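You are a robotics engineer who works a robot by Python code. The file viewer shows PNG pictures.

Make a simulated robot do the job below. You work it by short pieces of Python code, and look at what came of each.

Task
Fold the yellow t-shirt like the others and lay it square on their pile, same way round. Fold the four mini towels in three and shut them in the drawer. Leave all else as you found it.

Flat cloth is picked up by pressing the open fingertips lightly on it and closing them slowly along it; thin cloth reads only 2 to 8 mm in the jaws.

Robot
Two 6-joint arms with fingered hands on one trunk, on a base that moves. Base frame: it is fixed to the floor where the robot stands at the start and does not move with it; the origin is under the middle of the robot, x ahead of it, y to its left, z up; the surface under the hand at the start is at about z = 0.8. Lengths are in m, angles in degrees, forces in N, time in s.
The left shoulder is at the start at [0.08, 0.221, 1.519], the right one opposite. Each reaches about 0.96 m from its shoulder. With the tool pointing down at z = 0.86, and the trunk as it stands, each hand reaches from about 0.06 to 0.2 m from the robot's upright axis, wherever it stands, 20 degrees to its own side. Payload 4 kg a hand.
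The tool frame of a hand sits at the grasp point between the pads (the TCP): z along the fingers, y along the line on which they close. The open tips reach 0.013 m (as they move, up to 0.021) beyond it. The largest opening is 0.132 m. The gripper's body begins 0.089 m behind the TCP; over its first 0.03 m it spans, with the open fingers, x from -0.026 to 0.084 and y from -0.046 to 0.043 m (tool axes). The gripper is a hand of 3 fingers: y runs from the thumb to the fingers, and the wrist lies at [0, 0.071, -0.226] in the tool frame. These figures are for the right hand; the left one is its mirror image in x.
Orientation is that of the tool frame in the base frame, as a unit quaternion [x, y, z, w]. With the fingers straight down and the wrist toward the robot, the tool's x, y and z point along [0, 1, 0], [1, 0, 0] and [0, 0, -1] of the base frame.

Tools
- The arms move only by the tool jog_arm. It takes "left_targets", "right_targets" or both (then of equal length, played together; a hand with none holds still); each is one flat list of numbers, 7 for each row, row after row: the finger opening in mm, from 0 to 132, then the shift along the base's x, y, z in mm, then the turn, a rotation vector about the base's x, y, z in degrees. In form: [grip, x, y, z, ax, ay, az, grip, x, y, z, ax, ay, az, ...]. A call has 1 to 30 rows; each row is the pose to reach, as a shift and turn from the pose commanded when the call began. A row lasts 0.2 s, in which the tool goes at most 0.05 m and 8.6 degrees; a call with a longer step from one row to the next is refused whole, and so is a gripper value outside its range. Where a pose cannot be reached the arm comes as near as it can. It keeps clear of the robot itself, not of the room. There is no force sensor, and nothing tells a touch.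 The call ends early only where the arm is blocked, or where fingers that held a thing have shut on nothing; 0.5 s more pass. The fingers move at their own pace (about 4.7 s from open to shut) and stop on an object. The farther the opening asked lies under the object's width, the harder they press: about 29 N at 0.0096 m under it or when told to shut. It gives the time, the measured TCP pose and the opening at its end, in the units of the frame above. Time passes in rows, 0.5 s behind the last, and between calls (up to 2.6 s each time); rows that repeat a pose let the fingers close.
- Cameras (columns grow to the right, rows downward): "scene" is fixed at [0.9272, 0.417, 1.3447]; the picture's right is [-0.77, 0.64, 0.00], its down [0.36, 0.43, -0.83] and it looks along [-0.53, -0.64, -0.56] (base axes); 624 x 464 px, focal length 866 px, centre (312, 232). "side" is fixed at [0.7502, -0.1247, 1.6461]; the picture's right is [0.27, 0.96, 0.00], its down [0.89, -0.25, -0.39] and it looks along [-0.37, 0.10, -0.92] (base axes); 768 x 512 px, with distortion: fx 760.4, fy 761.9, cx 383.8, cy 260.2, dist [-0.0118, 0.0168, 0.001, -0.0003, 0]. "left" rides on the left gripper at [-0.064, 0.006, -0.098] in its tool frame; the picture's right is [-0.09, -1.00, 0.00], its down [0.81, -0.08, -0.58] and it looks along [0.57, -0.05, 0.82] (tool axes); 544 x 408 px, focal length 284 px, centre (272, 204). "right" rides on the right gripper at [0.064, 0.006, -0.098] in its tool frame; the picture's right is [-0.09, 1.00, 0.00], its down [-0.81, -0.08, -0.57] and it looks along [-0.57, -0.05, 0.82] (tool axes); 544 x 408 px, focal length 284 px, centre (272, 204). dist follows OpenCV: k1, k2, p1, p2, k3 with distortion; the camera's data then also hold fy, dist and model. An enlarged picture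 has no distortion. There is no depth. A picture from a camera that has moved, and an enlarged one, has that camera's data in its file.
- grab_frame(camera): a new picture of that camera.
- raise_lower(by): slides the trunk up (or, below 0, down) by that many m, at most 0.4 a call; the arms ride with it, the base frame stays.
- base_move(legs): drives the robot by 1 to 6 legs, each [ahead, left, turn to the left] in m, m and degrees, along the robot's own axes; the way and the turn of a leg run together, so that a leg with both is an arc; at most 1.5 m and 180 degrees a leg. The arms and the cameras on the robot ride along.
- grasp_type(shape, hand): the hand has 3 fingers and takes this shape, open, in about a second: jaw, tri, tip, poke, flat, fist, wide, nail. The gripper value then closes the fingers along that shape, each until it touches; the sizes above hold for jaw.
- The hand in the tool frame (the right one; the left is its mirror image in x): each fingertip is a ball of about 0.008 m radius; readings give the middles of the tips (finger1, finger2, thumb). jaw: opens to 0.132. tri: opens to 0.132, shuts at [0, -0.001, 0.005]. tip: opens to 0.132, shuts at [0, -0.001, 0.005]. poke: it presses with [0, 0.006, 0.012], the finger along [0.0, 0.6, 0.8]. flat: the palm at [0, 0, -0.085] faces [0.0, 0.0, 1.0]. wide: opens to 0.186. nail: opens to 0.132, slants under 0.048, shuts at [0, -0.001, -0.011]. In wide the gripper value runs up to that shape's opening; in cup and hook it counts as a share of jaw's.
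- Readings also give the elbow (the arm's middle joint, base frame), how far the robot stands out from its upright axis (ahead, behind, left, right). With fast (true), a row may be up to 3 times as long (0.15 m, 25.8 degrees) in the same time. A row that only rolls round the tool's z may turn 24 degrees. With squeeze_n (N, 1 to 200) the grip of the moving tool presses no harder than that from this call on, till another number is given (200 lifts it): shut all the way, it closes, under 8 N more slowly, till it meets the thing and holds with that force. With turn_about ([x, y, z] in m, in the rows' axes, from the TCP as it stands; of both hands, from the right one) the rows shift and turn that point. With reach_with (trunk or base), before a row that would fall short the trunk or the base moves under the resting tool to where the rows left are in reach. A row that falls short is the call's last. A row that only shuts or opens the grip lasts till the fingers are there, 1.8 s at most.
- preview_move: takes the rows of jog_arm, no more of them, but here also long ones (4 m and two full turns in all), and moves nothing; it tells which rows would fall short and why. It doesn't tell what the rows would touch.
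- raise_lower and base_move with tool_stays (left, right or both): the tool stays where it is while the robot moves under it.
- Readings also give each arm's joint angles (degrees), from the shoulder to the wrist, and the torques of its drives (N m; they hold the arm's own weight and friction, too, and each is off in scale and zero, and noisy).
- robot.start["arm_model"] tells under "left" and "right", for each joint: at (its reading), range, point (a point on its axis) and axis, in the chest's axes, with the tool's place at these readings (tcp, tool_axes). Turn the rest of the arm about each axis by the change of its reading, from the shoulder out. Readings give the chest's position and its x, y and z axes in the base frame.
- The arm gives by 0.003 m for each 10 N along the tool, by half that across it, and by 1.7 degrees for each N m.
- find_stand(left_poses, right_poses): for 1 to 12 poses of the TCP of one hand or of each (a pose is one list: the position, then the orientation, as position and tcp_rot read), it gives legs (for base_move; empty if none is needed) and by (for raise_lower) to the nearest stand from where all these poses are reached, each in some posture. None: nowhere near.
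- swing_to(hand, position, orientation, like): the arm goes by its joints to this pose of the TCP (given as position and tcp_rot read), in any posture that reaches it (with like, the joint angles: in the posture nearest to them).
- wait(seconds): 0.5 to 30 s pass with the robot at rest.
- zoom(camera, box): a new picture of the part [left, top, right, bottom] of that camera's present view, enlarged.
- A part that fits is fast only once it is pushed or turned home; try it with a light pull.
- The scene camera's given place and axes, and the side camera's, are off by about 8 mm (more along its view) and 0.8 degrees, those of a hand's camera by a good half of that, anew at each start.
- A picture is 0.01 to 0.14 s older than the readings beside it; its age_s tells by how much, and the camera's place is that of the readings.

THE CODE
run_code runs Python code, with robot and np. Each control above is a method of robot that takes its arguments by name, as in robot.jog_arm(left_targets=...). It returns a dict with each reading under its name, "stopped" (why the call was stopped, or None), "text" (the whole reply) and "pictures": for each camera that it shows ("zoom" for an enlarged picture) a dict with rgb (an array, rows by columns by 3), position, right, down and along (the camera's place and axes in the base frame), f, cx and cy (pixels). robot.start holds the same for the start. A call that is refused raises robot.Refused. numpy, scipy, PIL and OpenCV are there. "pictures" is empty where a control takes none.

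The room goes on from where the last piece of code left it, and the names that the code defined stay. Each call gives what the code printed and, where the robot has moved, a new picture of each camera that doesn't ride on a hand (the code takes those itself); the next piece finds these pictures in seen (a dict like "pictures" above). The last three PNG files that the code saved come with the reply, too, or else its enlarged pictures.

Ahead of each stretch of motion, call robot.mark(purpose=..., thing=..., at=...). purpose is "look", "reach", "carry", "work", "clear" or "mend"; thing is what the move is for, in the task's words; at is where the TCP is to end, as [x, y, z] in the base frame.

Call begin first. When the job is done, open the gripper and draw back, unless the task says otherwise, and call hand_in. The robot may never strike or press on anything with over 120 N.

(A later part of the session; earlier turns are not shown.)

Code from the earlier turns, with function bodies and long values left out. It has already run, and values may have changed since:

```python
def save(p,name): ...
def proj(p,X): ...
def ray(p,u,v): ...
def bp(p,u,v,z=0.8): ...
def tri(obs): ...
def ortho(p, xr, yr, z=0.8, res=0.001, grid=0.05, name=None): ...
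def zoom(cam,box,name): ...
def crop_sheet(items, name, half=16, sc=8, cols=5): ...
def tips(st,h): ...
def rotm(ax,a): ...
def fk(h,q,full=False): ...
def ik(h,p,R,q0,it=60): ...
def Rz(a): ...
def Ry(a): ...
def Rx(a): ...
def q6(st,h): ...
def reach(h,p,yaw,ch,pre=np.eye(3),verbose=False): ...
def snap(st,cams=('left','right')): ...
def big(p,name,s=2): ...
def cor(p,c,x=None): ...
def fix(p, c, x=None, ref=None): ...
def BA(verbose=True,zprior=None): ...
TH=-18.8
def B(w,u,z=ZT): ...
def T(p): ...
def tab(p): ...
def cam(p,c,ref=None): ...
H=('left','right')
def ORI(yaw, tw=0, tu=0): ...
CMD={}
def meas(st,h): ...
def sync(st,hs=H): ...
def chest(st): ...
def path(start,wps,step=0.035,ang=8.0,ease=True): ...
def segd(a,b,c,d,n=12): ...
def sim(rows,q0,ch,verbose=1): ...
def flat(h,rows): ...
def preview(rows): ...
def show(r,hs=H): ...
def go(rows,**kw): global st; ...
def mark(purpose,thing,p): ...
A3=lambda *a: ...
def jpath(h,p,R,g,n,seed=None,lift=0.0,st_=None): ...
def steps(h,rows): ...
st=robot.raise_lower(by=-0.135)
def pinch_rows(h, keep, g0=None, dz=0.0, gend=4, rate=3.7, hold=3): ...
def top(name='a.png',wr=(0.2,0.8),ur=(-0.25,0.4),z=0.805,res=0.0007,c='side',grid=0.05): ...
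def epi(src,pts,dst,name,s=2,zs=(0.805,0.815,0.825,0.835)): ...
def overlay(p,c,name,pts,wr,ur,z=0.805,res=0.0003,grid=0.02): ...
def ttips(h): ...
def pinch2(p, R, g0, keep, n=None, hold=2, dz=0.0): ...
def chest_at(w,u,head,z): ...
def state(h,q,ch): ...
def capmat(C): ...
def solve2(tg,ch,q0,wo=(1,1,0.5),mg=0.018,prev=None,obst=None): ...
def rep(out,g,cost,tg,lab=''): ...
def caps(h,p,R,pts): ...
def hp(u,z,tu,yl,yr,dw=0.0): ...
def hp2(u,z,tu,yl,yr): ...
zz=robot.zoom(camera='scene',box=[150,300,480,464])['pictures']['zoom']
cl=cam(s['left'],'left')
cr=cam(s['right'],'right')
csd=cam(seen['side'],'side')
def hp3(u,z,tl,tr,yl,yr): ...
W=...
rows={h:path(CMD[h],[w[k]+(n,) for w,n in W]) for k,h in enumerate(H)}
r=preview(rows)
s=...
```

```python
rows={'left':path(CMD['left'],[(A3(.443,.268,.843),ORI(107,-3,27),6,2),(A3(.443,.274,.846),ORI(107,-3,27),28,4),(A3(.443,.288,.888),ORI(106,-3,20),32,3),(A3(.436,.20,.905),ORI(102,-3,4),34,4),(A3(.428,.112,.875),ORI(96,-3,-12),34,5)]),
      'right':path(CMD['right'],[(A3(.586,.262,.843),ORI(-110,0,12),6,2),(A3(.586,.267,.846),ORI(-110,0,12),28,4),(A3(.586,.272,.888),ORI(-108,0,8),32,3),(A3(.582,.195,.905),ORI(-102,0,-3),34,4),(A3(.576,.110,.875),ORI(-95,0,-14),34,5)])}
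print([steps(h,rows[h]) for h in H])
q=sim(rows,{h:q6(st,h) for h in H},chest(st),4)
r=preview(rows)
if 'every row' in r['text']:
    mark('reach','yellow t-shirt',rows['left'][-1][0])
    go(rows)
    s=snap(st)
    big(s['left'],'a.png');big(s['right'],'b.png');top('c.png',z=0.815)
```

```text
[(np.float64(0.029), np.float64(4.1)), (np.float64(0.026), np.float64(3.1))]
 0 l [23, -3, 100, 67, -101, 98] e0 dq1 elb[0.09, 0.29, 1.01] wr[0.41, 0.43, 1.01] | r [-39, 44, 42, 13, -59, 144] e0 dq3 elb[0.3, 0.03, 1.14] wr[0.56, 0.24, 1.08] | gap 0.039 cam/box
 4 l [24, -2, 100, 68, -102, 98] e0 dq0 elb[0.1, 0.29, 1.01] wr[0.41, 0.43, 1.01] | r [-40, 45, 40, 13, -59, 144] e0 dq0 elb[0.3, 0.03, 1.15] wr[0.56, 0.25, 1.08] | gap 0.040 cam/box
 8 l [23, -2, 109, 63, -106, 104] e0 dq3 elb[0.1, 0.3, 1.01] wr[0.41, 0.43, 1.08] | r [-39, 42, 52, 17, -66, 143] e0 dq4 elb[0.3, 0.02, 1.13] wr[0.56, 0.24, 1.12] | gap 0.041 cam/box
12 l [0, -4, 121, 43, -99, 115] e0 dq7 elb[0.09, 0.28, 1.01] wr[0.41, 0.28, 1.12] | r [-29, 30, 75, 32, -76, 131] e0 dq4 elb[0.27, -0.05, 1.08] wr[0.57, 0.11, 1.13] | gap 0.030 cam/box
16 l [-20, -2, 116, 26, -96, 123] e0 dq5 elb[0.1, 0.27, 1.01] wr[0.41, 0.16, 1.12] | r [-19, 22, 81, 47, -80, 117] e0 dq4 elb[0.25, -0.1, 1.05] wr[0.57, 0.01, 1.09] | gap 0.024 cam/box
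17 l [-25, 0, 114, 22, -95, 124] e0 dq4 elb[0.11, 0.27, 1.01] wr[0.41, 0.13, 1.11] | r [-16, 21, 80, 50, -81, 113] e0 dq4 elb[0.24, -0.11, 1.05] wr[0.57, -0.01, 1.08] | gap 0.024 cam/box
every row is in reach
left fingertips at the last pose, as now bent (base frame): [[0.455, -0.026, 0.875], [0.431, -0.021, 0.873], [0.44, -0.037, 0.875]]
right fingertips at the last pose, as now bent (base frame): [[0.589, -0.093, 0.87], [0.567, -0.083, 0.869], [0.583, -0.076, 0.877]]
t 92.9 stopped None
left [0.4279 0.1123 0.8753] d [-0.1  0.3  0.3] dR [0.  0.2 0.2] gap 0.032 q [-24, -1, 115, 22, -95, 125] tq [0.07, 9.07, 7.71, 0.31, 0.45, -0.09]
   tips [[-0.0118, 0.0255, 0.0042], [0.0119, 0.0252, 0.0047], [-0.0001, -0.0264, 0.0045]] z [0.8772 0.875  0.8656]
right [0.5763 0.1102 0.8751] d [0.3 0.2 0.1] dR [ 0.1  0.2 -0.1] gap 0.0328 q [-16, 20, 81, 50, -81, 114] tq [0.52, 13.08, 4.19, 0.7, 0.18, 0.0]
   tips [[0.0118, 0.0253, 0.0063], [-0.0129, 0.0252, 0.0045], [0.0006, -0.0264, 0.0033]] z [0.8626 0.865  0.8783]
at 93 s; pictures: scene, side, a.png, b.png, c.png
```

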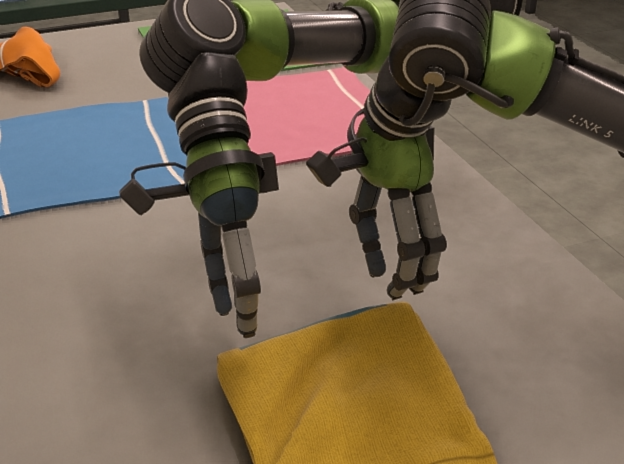

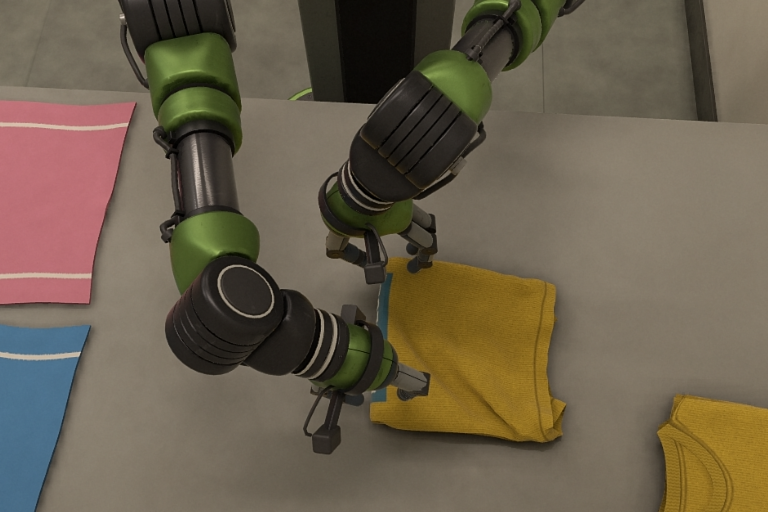

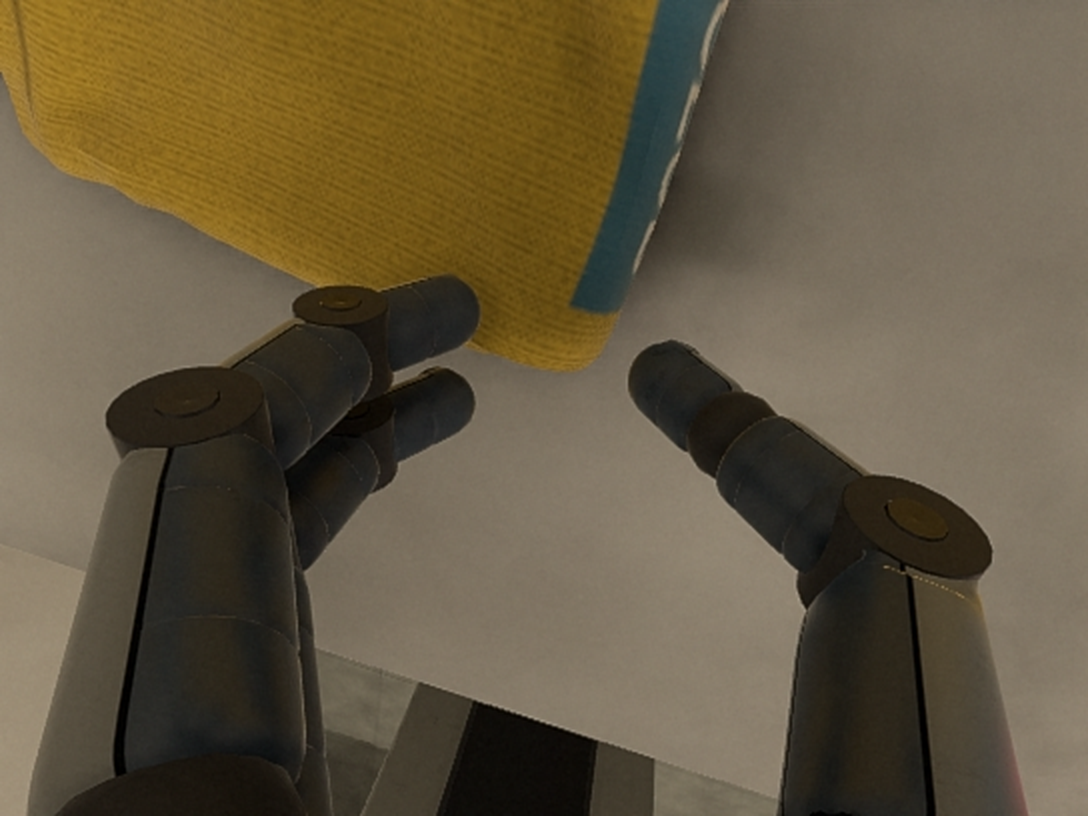

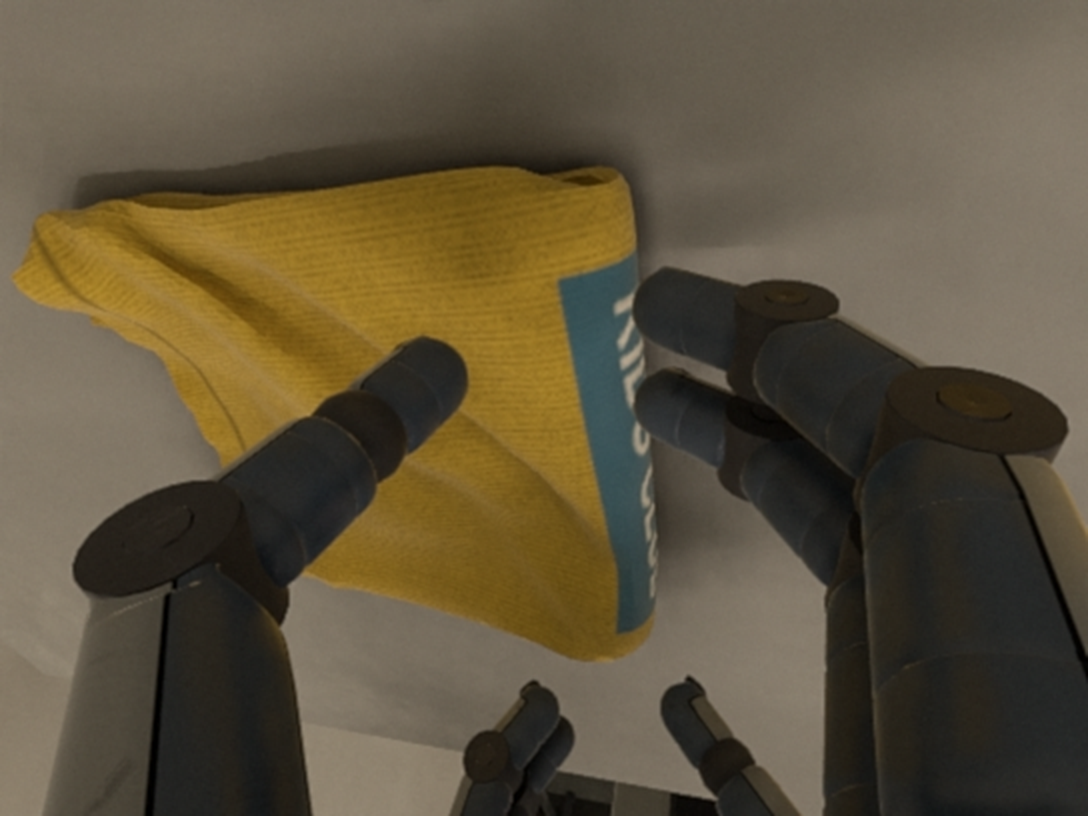

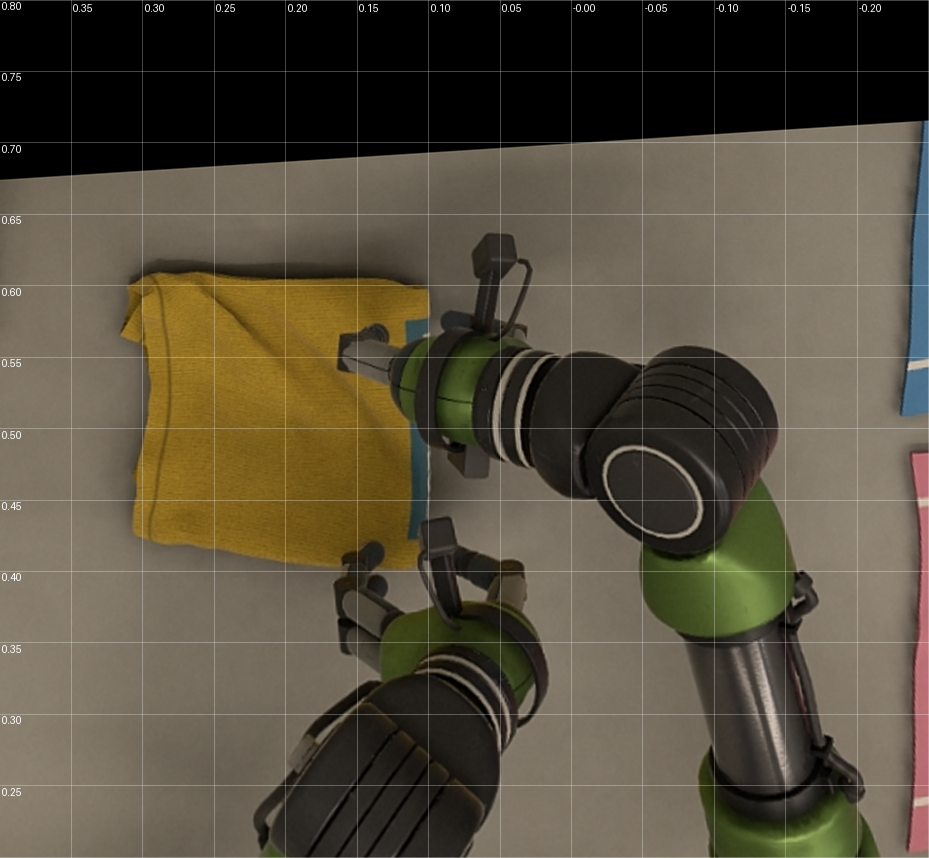

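```python
cl=cam(s['left'],'left');cr=cam(s['right'],'right');csd=cam(seen['side'],'side')
print(tri([(cl,571/2,307/2),(cr,618/2,632/2)]))
print(tri([(cr,559/2,281/2),(csd,385.5,401)]))
ortho(cl,(0.38,0.52),(0.06,0.2),z=0.815,res=0.00025,grid=0.02,name='a.png')
ortho(cr,(0.50,0.64),(0.06,0.2),z=0.815,res=0.00025,grid=0.02,name='b.png')
zz=robot.zoom(camera='right',box=[220,60,340,150])['pictures']['zoom'];big(zz,'c.png',1.5)
```

```text
(array([0.43183356, 0.11540499, 0.83884497]), [array([-0.9, -0.5]), array([0.7, 0.1])])
(array([0.58015144, 0.11646225, 0.83604606]), [array([0.8, 1. ]), array([0.3, 0.5])])
at 93 s; pictures: a.png, b.png, c.png
```

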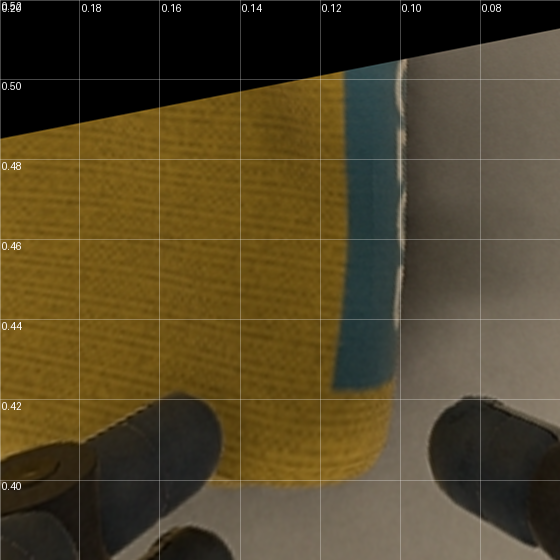

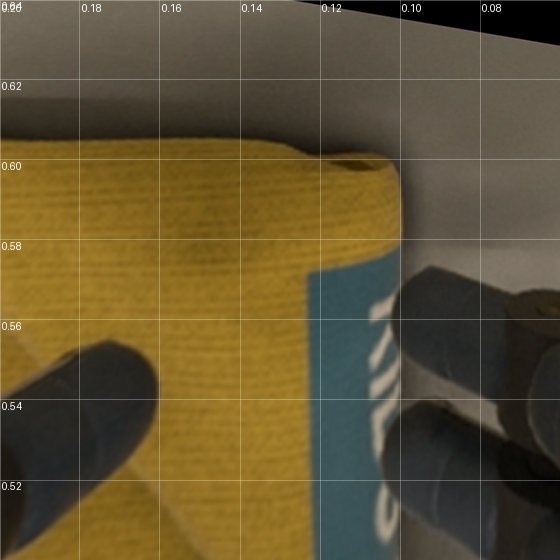

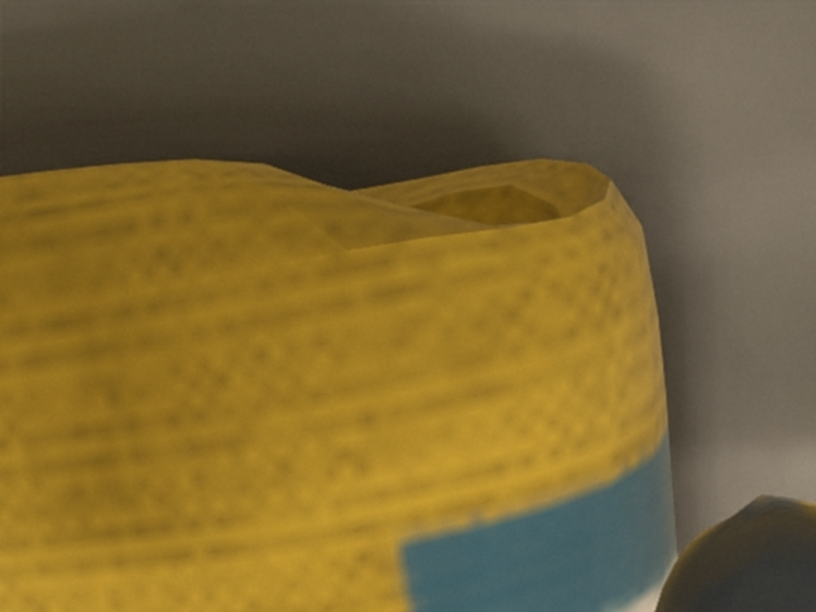

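```python
Rl=ORI(94,-2,-32);Rr=ORI(-93,0,-32)
gl=A3(0.430,0.117,0.8285);gr=A3(0.579,0.117,0.8285)
rows={}
for h,g_,R_ in (('left',gl,Rl),('right',gr,Rr)):
    rows[h]=path(CMD[h],[(g_+[0,-0.008,0.02],R_,42,4),(g_+[0,-0.005,0.003],R_,42,2),(g_,R_,41,1),(g_+[0,0.003,-0.007],R_,0,9)]);rows[h]+=[rows[h][-1]]*2
print([steps(h,rows[h]) for h in H])
q=sim(rows,{h:q6(st,h) for h in H},chest(st),6)
r=preview(rows)
if 'every row' in r['text']:
    mark('reach','yellow t-shirt',gl)
    go(rows)
    s=snap(st)
    big(s['left'],'a.png');big(s['right'],'b.png');top('c.png',z=0.815)
```

```text
[(np.float64(0.009), np.float64(5.0)), (np.float64(0.009), np.float64(4.5))]
 0 l [-27, 1, 111, 18, -96, 125] e0 dq5 elb[0.12, 0.26, 1.01] wr[0.41, 0.11, 1.11] | r [-15, 20, 78, 55, -79, 109] e0 dq5 elb[0.24, -0.12, 1.05] wr[0.57, -0.03, 1.06] | gap 0.023 cam/box
 6 l [-34, 4, 99, 4, -96, 127] e0 dq1 elb[0.13, 0.25, 1.01] wr[0.42, 0.06, 1.06] | r [-11, 21, 65, 73, -76, 91] e0 dq1 elb[0.24, -0.13, 1.05] wr[0.58, -0.06, 0.98] | gap 0.021 cam/box
12 l [-33, 4, 98, 4, -95, 126] e0 dq0 elb[0.13, 0.25, 1.01] wr[0.42, 0.06, 1.05] | r [-11, 21, 63, 73, -76, 90] e0 dq0 elb[0.25, -0.13, 1.05] wr[0.58, -0.06, 0.98] | gap 0.021 cam/box
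17 l [-33, 4, 98, 4, -94, 126] e0 dq0 elb[0.13, 0.25, 1.01] wr[0.42, 0.06, 1.05] | r [-11, 21, 63, 73, -76, 90] e0 dq0 elb[0.25, -0.13, 1.05] wr[0.58, -0.06, 0.98] | gap 0.021 cam/box
every row is in reach
left fingertips at the last pose, as now bent (base frame): [[0.463, -0.005, 0.831], [0.44, 0.002, 0.83], [0.442, -0.044, 0.804]]
right fingertips at the last pose, as now bent (base frame): [[0.591, -0.094, 0.803], [0.569, -0.085, 0.805], [0.596, -0.05, 0.832]]
t 97.7 stopped None
left [0.4297 0.1205 0.8219] d [-0.3  0.5  0.4] dR [-0.1  0.4  0.3] gap 0.013 q [-34, 4, 99, 4, -95, 127] tq [0.83, 10.4, 7.62, 0.05, 0.13, -0.11]
   tips [[-0.0125, 0.0108, 0.003], [0.0118, 0.0091, 0.0026], [-0.0001, -0.0087, 0.0004]] z [0.8258 0.8237 0.817 ]
right [0.5793 0.1206 0.822 ] d [0.3 0.6 0.5] dR [-0.3  0.2  0.3] gap 0.0115 q [-11, 20, 64, 72, -76, 91] tq [0.67, 12.31, 3.94, 0.73, -0.01, -0.07]
   tips [[0.0127, 0.0091, 0.0044], [-0.012, 0.0094, 0.0044], [-0.0004, -0.0111, 0.0022]] z [0.8131 0.8137 0.826 ]
at 99 s; pictures: scene, side, a.png, b.png, c.png
```

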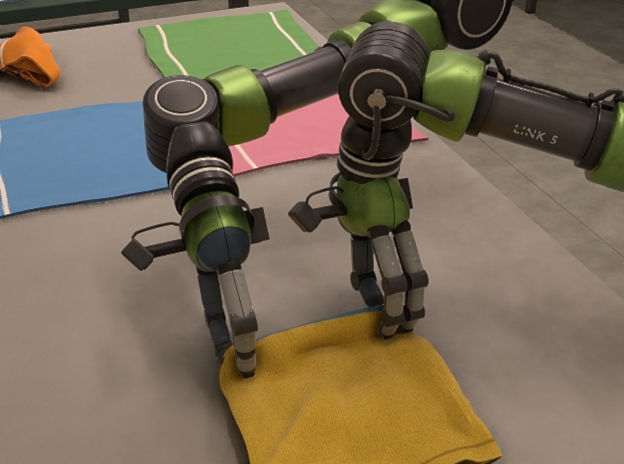

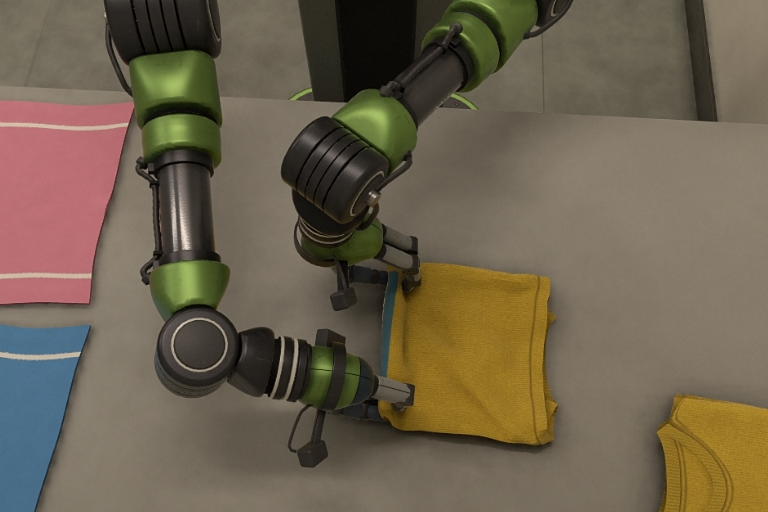

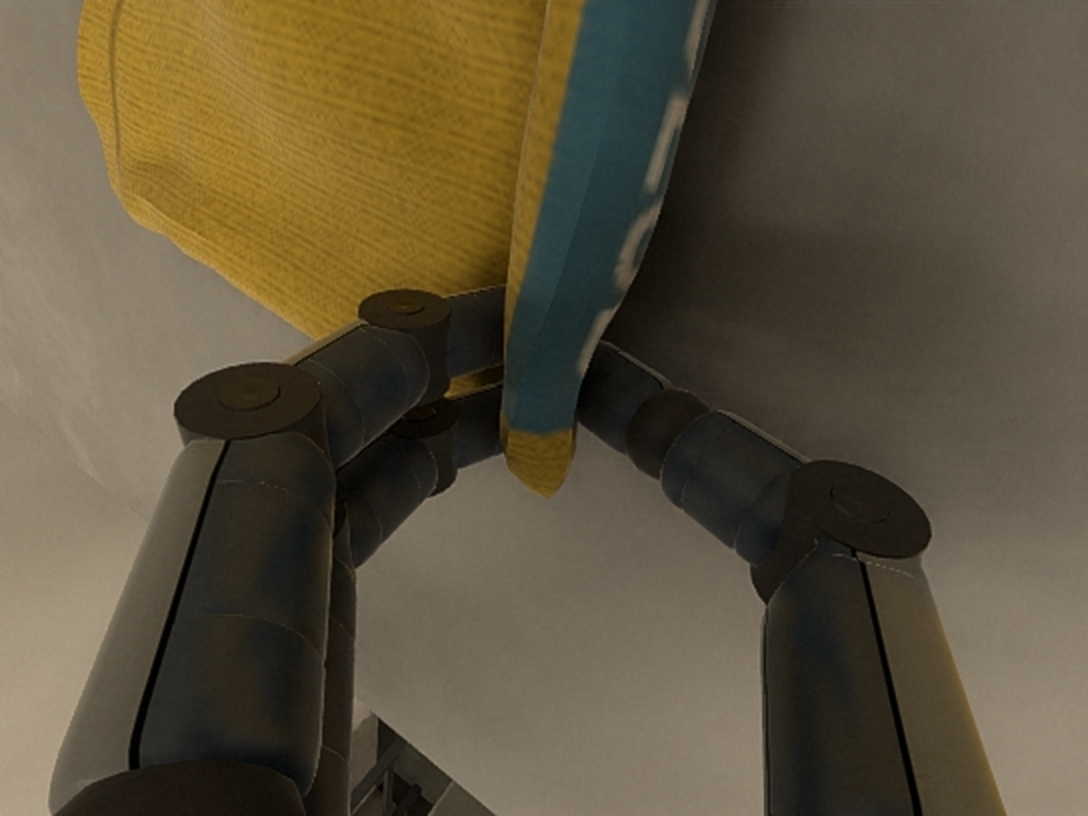

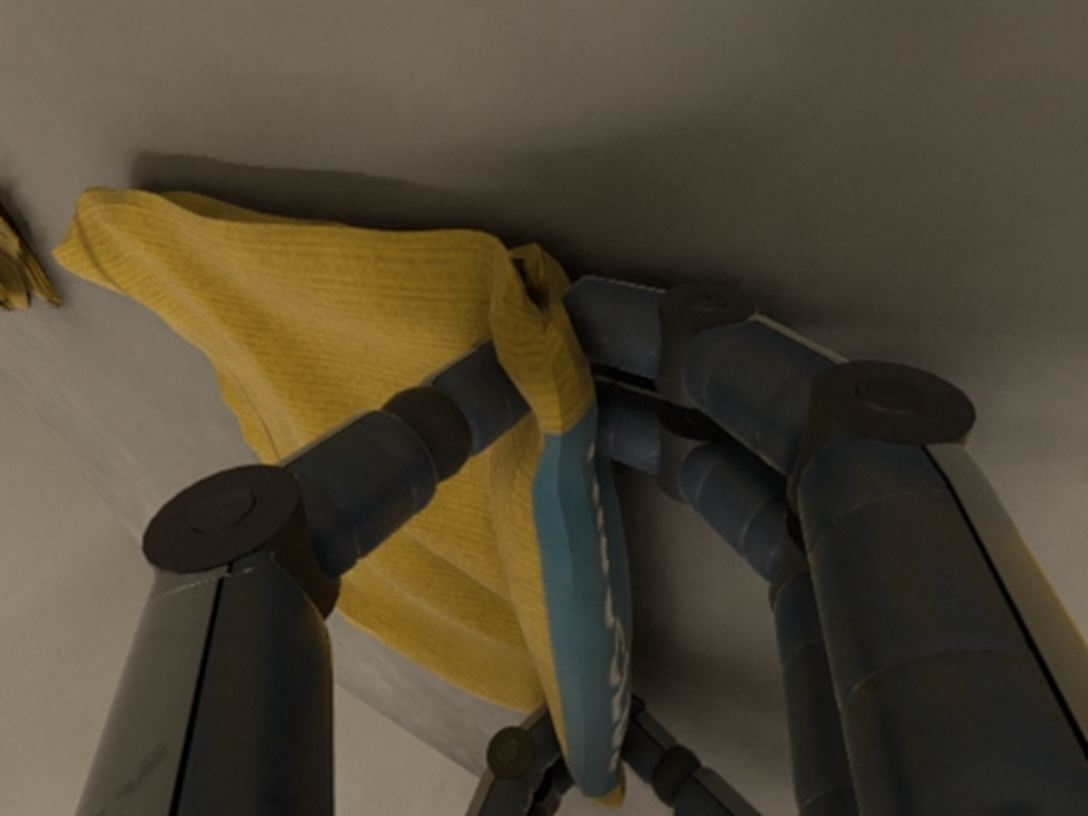

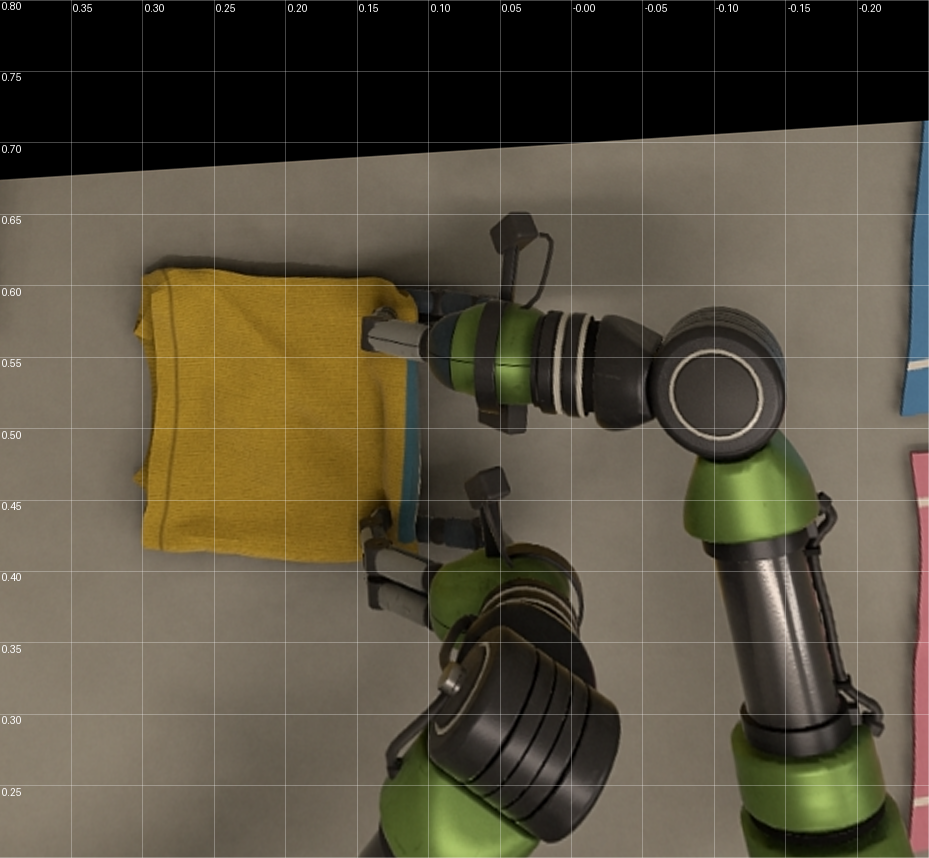

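```python
WALL=0.70
for b in ((0.06,0.33,10,1.384),(0.07,0.34,15,1.384),(0.05,0.31,20,1.384),(0.03,0.31,25,1.384)):
    q0={'left':[-20,10,120,35,-100,125],'right':[-20,35,80,35,-80,135]};print(b)
    for lab,tg,wo in [('pre',{'right':(A3(.715,.33,1.05),ORI(-102,0,0)),'left':(A3(.566,.34,1.05),ORI(98,-5,0))},(0.7,0.5,0.5)),
      ('touch',{'right':(A3(.719,.42,1.01),ORI(-102,0,0)),'left':(A3(.57,.43,1.01),ORI(98,-5,0))},(0.7,0.5,0.5)),
      ('end',{'right':(A3(.7315,.585,.868),ORI(-102,0,10)),'left':(A3(.5825,.595,.868),ORI(98,-3,0))},(1,0.5,0.5)),
      ('up',{'right':(A3(.7315,.585,.92),ORI(-102,0,0)),'left':(A3(.5825,.595,.92),ORI(98,-3,0))},(1,0.5,0.5))]:
        out,g,cost=solve2(tg,chest_at(*b),q0,wo);rep(out,g,cost,tg,lab);q0={h:out[h][0] for h in out}
```

```text
(0.06, 0.33, 10, 1.384)
pre r q[-4, 35, 92, 36, -104, 133] e0 dv[0, 0, 0] umax0.38 | l q[-29, 25, 110, 35, -106, 134] e0 dv[0, 0, 0] umax0.62 gap 0.028 cost 0.0
touch r q[-13, 37, 81, 32, -92, 134] e0 dv[0, 0, 0] umax0.47 | l q[-18, 19, 111, 40, -107, 124] e0 dv[0, 0, 0] umax0.62 gap 0.029 cost 0.0
end r q[-29, 60, 12, 21, -42, 128] e0 dv[3, -7, -1] umax0.65 | l q[-2, 9, 99, 30, -94, 100] e0 dv[10, -6, 7] umax0.68 gap 0.018 cost 2.9
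up r q[-26, 54, 34, 30, -60, 129] e0 dv[0, 0, 0] umax0.63 | l q[-3, 15, 102, 31, -105, 105] e0 dv[10, -1, 5] umax0.68 gap 0.026 cost 2.4
(0.07, 0.34, 15, 1.384)
pre r q[2, 31, 99, 38, -107, 134] e0 dv[0, 0, 0] umax0.38 | l q[-35, 27, 107, 34, -105, 134] e0 dv[0, 0, 0] umax0.63 gap 0.021 cost 0.0
touch r q[-7, 32, 90, 32, -96, 135] e0 dv[0, 0, 0] umax0.47 | l q[-24, 21, 108, 39, -106, 125] e0 dv[0, 0, 0] umax0.63 gap 0.029 cost 0.0
end r q[-24, 53, 28, 21, -58, 132] e0 dv[0, 0, 0] umax0.65 | l q[-9, 14, 94, 30, -97, 102] e0 dv[10, -1, 5] umax0.68 gap 0.027 cost 2.4
up r q[-21, 44, 53, 28, -68, 134] e0 dv[0, 0, 0] umax0.63 | l q[-9, 16, 100, 30, -104, 106] e0 dv[10, -1, 5] umax0.68 gap 0.026 cost 2.4
(0.05, 0.31, 20, 1.384)
pre r q[5, 32, 98, 37, -105, 134] e0 dv[0, 0, 0] umax0.38 | l q[-35, 30, 100, 36, -104, 129] e0 dv[0, 0, 0] umax0.60 gap 0.026 cost 0.0
touch r q[-4, 33, 87, 32, -94, 136] e0 dv[0, 0, 0] umax0.47 | l q[-25, 25, 101, 40, -106, 120] e0 dv[0, 0, 0] umax0.60 gap 0.029 cost 0.0
end r q[-20, 60, 15, 21, -49, 130] e0 dv[0, -2, 0] umax0.65 | l q[-11, 21, 84, 30, -96, 98] e0 dv[10, -1, 5] umax0.68 gap 0.022 cost 2.5
up r q[-17, 47, 47, 28, -65, 133] e0 dv[0, 0, 0] umax0.63 | l q[-11, 22, 91, 31, -103, 102] e0 dv[10, -1, 5] umax0.68 gap 0.026 cost 2.4
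(0.03, 0.31, 25, 1.384)
pre r q[12, 32, 97, 37, -106, 133] e0 dv[0, 0, 0] umax0.38 | l q[-39, 35, 91, 36, -102, 126] e0 dv[0, 0, 0] umax0.60 gap 0.023 cost 0.0
touch r q[3, 33, 88, 32, -95, 135] e0 dv[0, 0, 0] umax0.47 | l q[-30, 31, 91, 40, -103, 117] e0 dv[0, 0, 0] umax0.60 gap 0.029 cost 0.0
end r q[-13, 58, 18, 22, -52, 130] e0 dv[0, -1, 0] umax0.65 | l q[-17, 27, 74, 30, -92, 97] e0 dv[10, -1, 5] umax0.68 gap 0.025 cost 2.4
up r q[-10, 46, 49, 28, -66, 133] e0 dv[0, 0, 0] umax0.63 | l q[-17, 29, 81, 30, -99, 101] e0 dv[10, -1, 5] umax0.68 gap 0.026 cost 2.4
at 99 s; pictures: none, as the robot has not moved
```

```python
HL=(A3(.505,.295,1.045),ORI(110,-10,-3));HR=(A3(.654,.287,1.045),ORI(-106,0,-5))
q0={'left':[10,10,128,35,-110,120],'right':[-33,50,60,32,-68,145]}
for b in ((0,0.06,0,1.384),(0.035,0.2,7,1.384),(0.07,0.34,15,1.384)):
    tg={'left':HL,'right':HR};out,g,cost=solve2(tg,chest_at(*b),q0,(3,3,3));rep(out,g,cost,tg,str(b));q0={h:out[h][0] for h in out}
rows={'left':path(CMD['left'],[(A3(.431,.132,.865),ORI(96,-3,-24),0,3),(A3(.436,.19,.945),ORI(102,-5,-10),0,5),(A3(.455,.26,1.015),ORI(107,-8,-4),0,5),HL+(0,6)]),
      'right':path(CMD['right'],[(A3(.580,.132,.865),ORI(-95,0,-24),0,3),(A3(.585,.188,.945),ORI(-100,0,-10),0,5),(A3(.604,.255,1.015),ORI(-104,0,-5),0,5),HR+(0,6)])}
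print([steps(h,rows[h]) for h in H])
q=sim(rows,{h:q6(st,h) for h in H},chest(st),3)
r=preview(rows)
if 'every row' in r['text']:
    mark('carry','yellow t-shirt',A3(0.5825,0.595,0.868))
    go(rows)
    s=snap(st)
    big(s['left'],'a.png');big(s['right'],'b.png')
```

```text
(0, 0.06, 0, 1.384) l q[11, 12, 128, 43, -113, 123] e0 dv[-1, -2, 1] umax0.41 | r q[-33, 54, 54, 30, -74, 140] e0 dv[0, 0, 0] umax0.32 gap 0.051 cost 1.2
(0.035, 0.2, 7, 1.384) l q[-20, 12, 128, 30, -106, 136] e0 dv[0, 0, 0] umax0.48 | r q[-16, 33, 93, 34, -94, 142] e0 dv[0, 0, 0] umax0.32 gap 0.047 cost 0.0
(0.07, 0.34, 15, 1.384) l q[-47, 19, 118, 17, -98, 147] e0 dv[0, 0, 0] umax0.63 | r q[8, 20, 115, 44, -109, 138] e0 dv[0, 0, 0] umax0.32 gap 0.018 cost 0.0
[(np.float64(0.023), np.float64(3.1)), (np.float64(0.022), np.float64(3.0))]
 0 l [-32, 3, 102, 6, -95, 126] e0 dq3 elb[0.13, 0.25, 1.01] wr[0.42, 0.07, 1.07] | r [-12, 21, 67, 69, -75, 95] e0 dq4 elb[0.24, -0.12, 1.05] wr[0.57, -0.05, 1.0] | gap 0.021 cam/box
 3 l [-26, 1, 114, 14, -99, 125] e0 dq4 elb[0.11, 0.27, 1.01] wr[0.41, 0.12, 1.12] | r [-17, 22, 77, 57, -76, 111] e0 dq5 elb[0.24, -0.11, 1.05] wr[0.57, -0.01, 1.07] | gap 0.024 cam/box
 6 l [-15, -1, 124, 23, -103, 123] e0 dq4 elb[0.11, 0.27, 1.01] wr[0.4, 0.19, 1.16] | r [-23, 26, 81, 44, -78, 126] e0 dq5 elb[0.26, -0.08, 1.07] wr[0.57, 0.06, 1.13] | gap 0.028 cam/box
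 9 l [-5, 1, 131, 32, -109, 122] e0 dq4 elb[0.12, 0.28, 1.01] wr[0.4, 0.26, 1.21] | r [-29, 33, 79, 36, -80, 136] e0 dq3 elb[0.29, -0.04, 1.09] wr[0.58, 0.12, 1.19] | gap 0.033 cam/box
12 l [5, 5, 133, 40, -114, 123] e0 dq3 elb[0.14, 0.29, 1.01] wr[0.4, 0.31, 1.24] | r [-32, 41, 73, 30, -80, 141] e0 dq2 elb[0.31, -0.01, 1.13] wr[0.59, 0.17, 1.23] | gap 0.039 cam/box
15 l [9, 9, 131, 42, -115, 123] e4 dq2 elb[0.17, 0.3, 1.02] wr[0.42, 0.34, 1.26] | r [-33, 47, 65, 30, -78, 142] e0 dq3 elb[0.33, 0.01, 1.16] wr[0.61, 0.19, 1.25] | gap 0.043 cam/box
18 l [10, 13, 127, 43, -115, 123] e0 dq2 elb[0.2, 0.31, 1.03] wr[0.44, 0.35, 1.27] | r [-33, 54, 54, 30, -74, 140] e0 dq4 elb[0.35, 0.02, 1.19] wr[0.63, 0.2, 1.26] | gap 0.047 cam/box
left hand would fall short: row 16, 17 (row 16: joint 5 at its end (1 is at the shoulder); short by 0.013 m and 0.0 degrees; another posture of the arm reaches the last pose; with reach_with the robot looks for a place from which the rows are in reach)
left fingertips at the last pose, as now bent (base frame): [[0.585, 0.128, 1.044], [0.562, 0.125, 1.04], [0.573, 0.108, 1.044]]
right fingertips at the last pose, as now bent (base frame): [[0.717, 0.047, 1.04], [0.696, 0.06, 1.041], [0.718, 0.07, 1.044]]
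at 99 s; pictures: scene, side
```

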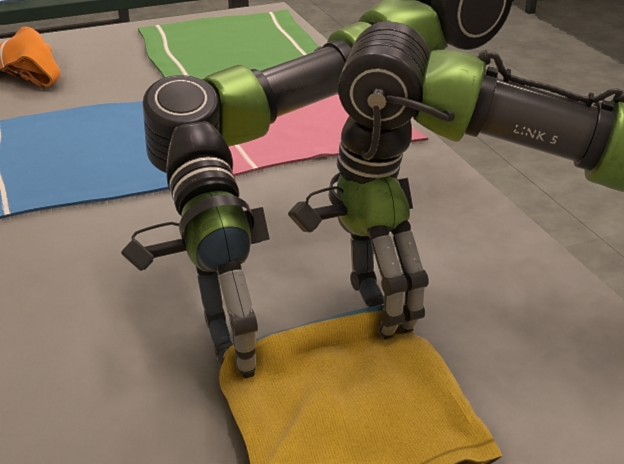

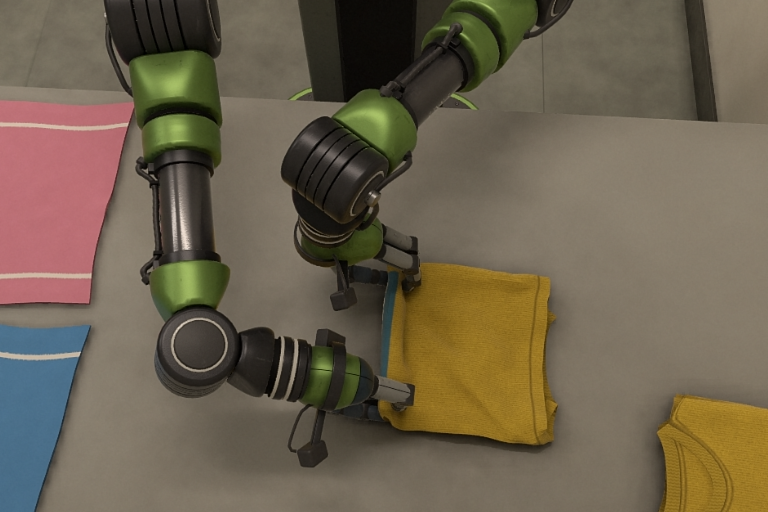

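```python
HL=(A3(.505,.295,1.045),ORI(113,-12,0))
rows={'left':path(CMD['left'],[(A3(.431,.132,.865),ORI(96,-3,-24),0,3),(A3(.436,.19,.945),ORI(103,-6,-9),0,5),(A3(.455,.26,1.015),ORI(110,-10,-1),0,5),HL+(0,6)]),
      'right':path(CMD['right'],[(A3(.580,.132,.865),ORI(-95,0,-24),0,3),(A3(.585,.188,.945),ORI(-100,0,-10),0,5),(A3(.604,.255,1.015),ORI(-104,0,-5),0,5),HR+(0,6)])}
q=sim(rows,{h:q6(st,h) for h in H},chest(st),5)
r=preview(rows)
if 'every row' in r['text']:
    mark('carry','yellow t-shirt',A3(0.5825,0.595,0.868))
    go(rows)
    s=snap(st)
    big(s['left'],'a.png');big(s['right'],'b.png')
```

```text
0 l [-32, 3, 102, 6, -95, 126] e0 dq3 elb[0.13, 0.25, 1.01] wr[0.42, 0.07, 1.07] | r [-12, 21, 67, 69, -75, 95] e0 dq4 elb[0.24, -0.12, 1.05] wr[0.57, -0.05, 1.0] | gap 0.021 cam/box
 5 l [-19, -1, 121, 20, -101, 124] e0 dq4 elb[0.1, 0.27, 1.01] wr[0.4, 0.17, 1.15] | r [-21, 24, 81, 48, -77, 121] e0 dq5 elb[0.26, -0.09, 1.06] wr[0.57, 0.03, 1.11] | gap 0.028 cam/box
10 l [0, 0, 133, 36, -108, 123] e0 dq4 elb[0.12, 0.28, 1.01] wr[0.39, 0.29, 1.22] | r [-30, 36, 77, 34, -80, 138] e0 dq3 elb[0.3, -0.03, 1.1] wr[0.58, 0.14, 1.21] | gap 0.041 cam/box
15 l [11, 7, 132, 45, -112, 124] e0 dq2 elb[0.16, 0.3, 1.02] wr[0.41, 0.35, 1.25] | r [-33, 47, 65, 30, -78, 142] e0 dq3 elb[0.33, 0.01, 1.16] wr[0.61, 0.19, 1.25] | gap 0.051 cam/box
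18 l [12, 11, 128, 45, -111, 124] e0 dq2 elb[0.19, 0.31, 1.02] wr[0.43, 0.36, 1.26] | r [-33, 54, 54, 30, -74, 140] e0 dq4 elb[0.35, 0.02, 1.19] wr[0.63, 0.2, 1.26] | gap 0.055 cam/box
every row is in reach
left fingertips at the last pose, as now bent (base frame): [[0.585, 0.128, 1.044], [0.561, 0.125, 1.039], [0.574, 0.108, 1.045]]
right fingertips at the last pose, as now bent (base frame): [[0.717, 0.047, 1.04], [0.696, 0.06, 1.041], [0.718, 0.07, 1.044]]
t 104.2 stopped None
left [0.5052 0.2953 1.045 ] d [0.2 0.3 0. ] dR [ 0.3  0.1 -0.1] gap 0.0122 q [12, 11, 129, 45, -111, 125] tq [0.85, 11.26, 6.44, 0.45, 0.54, -0.18]
   tips [[-0.0125, 0.0108, 0.003], [0.0118, 0.0091, 0.0026], [-0.0001, -0.0087, 0.0004]] z [1.0436 1.0395 1.0453]
right [0.6546 0.2886 1.045 ] d [0.6 1.6 0. ] dR [ 0.4  0.1 -0. ] gap 0.0115 q [-33, 53, 57, 30, -75, 141] tq [1.28, 20.5, 4.0, 0.37, 0.74, -0.13]
   tips [[0.0127, 0.0091, 0.0044], [-0.0117, 0.0109, 0.0038], [0.0004, -0.0102, 0.0013]] z [1.0394 1.0406 1.0446]
at 104 s; pictures: scene, side, a.png, b.png
```

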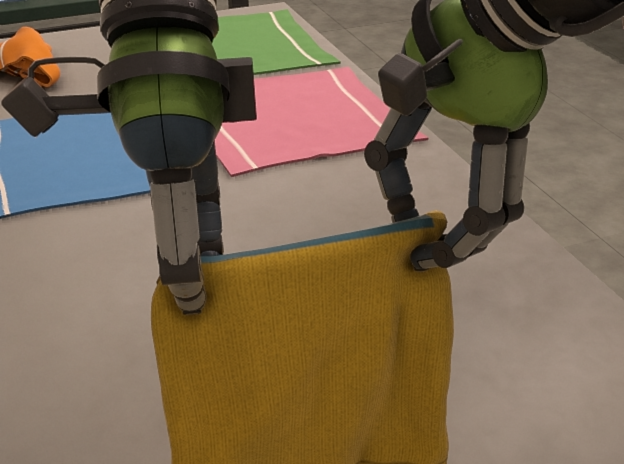

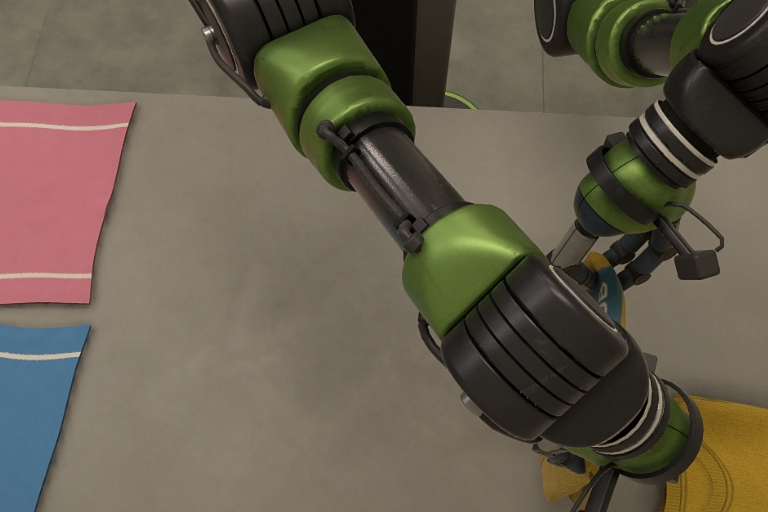

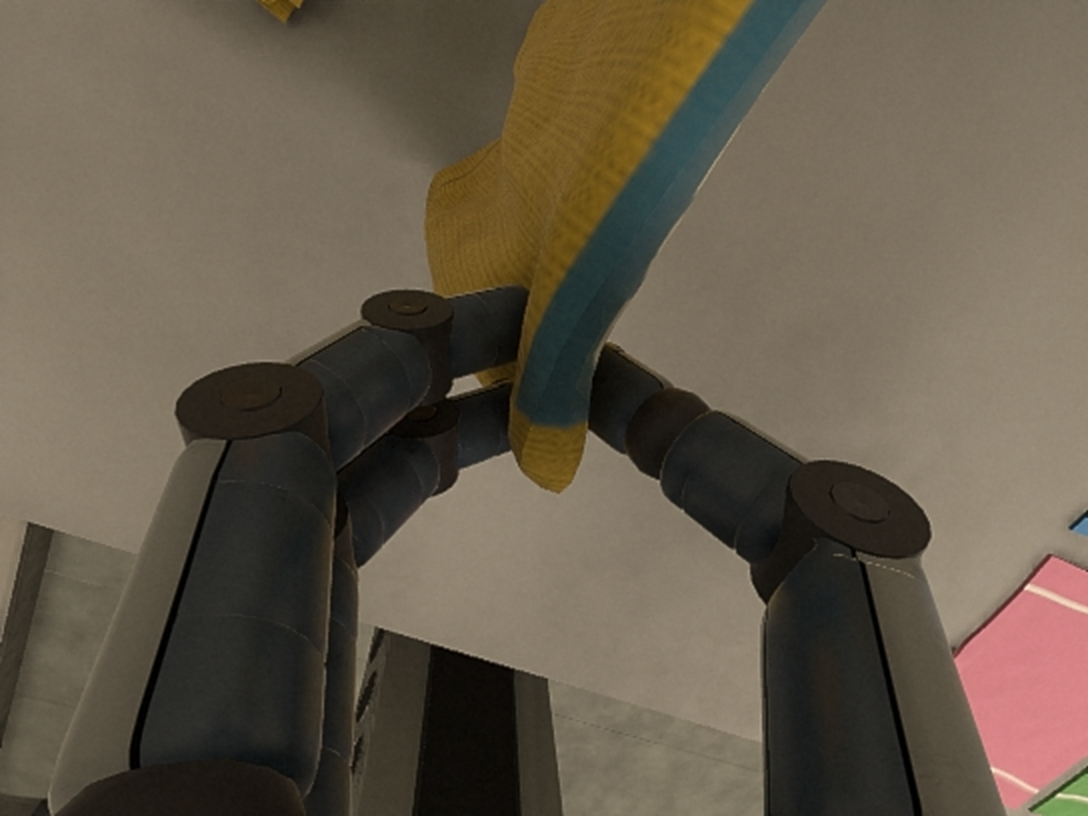

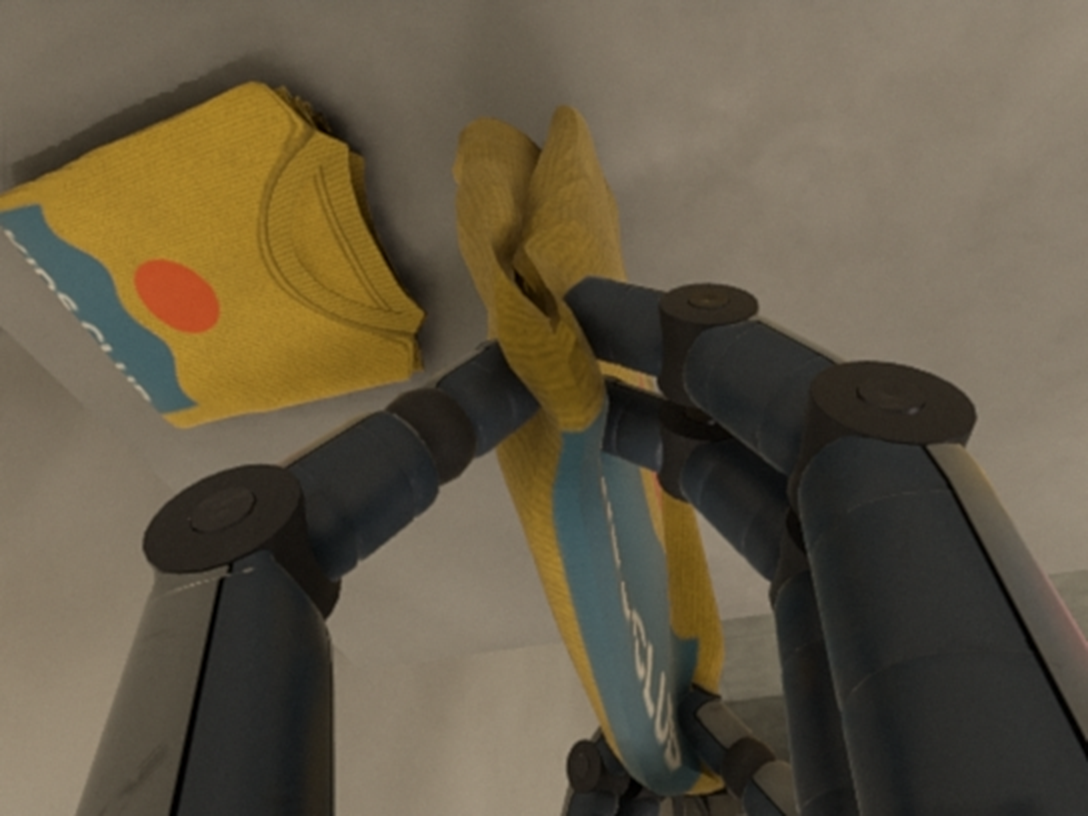

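```python
def basepose(s_=None):
    s_=s_ or st;x,y,hd=s_['robot x, y, heading'];p=T([x,y,0]);return p[0],p[1],hd-TH
def leg(w,u,hd,frm=None):
    w0,u0,h0=frm or basepose();d=hd-h0;a=np.radians(d)/2
    v=Rz(h0+d/2).T@A3(w-w0,u-u0,0)/(np.sinc(a/np.pi))
    return [round(float(v[0]),4),round(float(v[1]),4),round(float(d),2)]
print(basepose(),leg(0.07,0.34,15))
st=robot.base_move(legs=[leg(0.07,0.34,15)],tool_stays='both')
print(st['text'][:300]);show(st);print(basepose(),st['stands out'],st['chest position'])
s=snap(st)
big(s['left'],'a.png');big(s['right'],'b.png')
```

```text
(np.float64(-0.0031039241009837024), np.float64(0.060317705984025395), 0.3000000000000007) [0.11, 0.2682, 14.7]
time: 111.2
left_position: [0.5721, 0.1101, 1.0452]
left_tcp_rot: [-0.038, 0.994, -0.038, 0.095]
left_finger_gap: 0.0122
left_shape: jaw
left_fingertips: [[-0.0125, 0.0108, 0.003], [0.0118, 0.0091, 0.0026], [-0.0001, -0.0087, 0.0004]]
left_joint angles: [-47.7, 16.0, 0.0, 121.6, 16.3, -93.7, 149.6]

t 111.2 stopped None
left [0.5061 0.2886 1.0452] d [ 1.1 -6.4  0.2] dR [-0.2  0.3  0.2] gap 0.0122 q [-48, 16, 122, 16, -94, 150] tq [0.45, 13.59, 6.72, 0.26, 0.74, -0.11]
   tips [[-0.0125, 0.0108, 0.003], [0.0118, 0.0091, 0.0026], [-0.0001, -0.0087, 0.0004]] z [1.0437 1.0397 1.0455]
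right [0.6557 0.2812 1.0456] d [ 1.7 -5.8  0.6] dR [0.2 0.2 0.1] gap 0.0115 q [8, 20, 116, 44, -110, 139] tq [0.5, 11.82, 3.16, 0.34, 0.71, -0.07]
   tips [[0.0127, 0.0091, 0.0044], [-0.0117, 0.0109, 0.0038], [0.0004, -0.0102, 0.0013]] z [1.0401 1.0412 1.0452]
(np.float64(0.07072213192278073), np.float64(0.33559559004298134), 14.8) [0.62, 0.29, 0.32, 0.34] [0.182, 0.294, 1.3841]
at 112 s; pictures: scene, side, a.png, b.png
```

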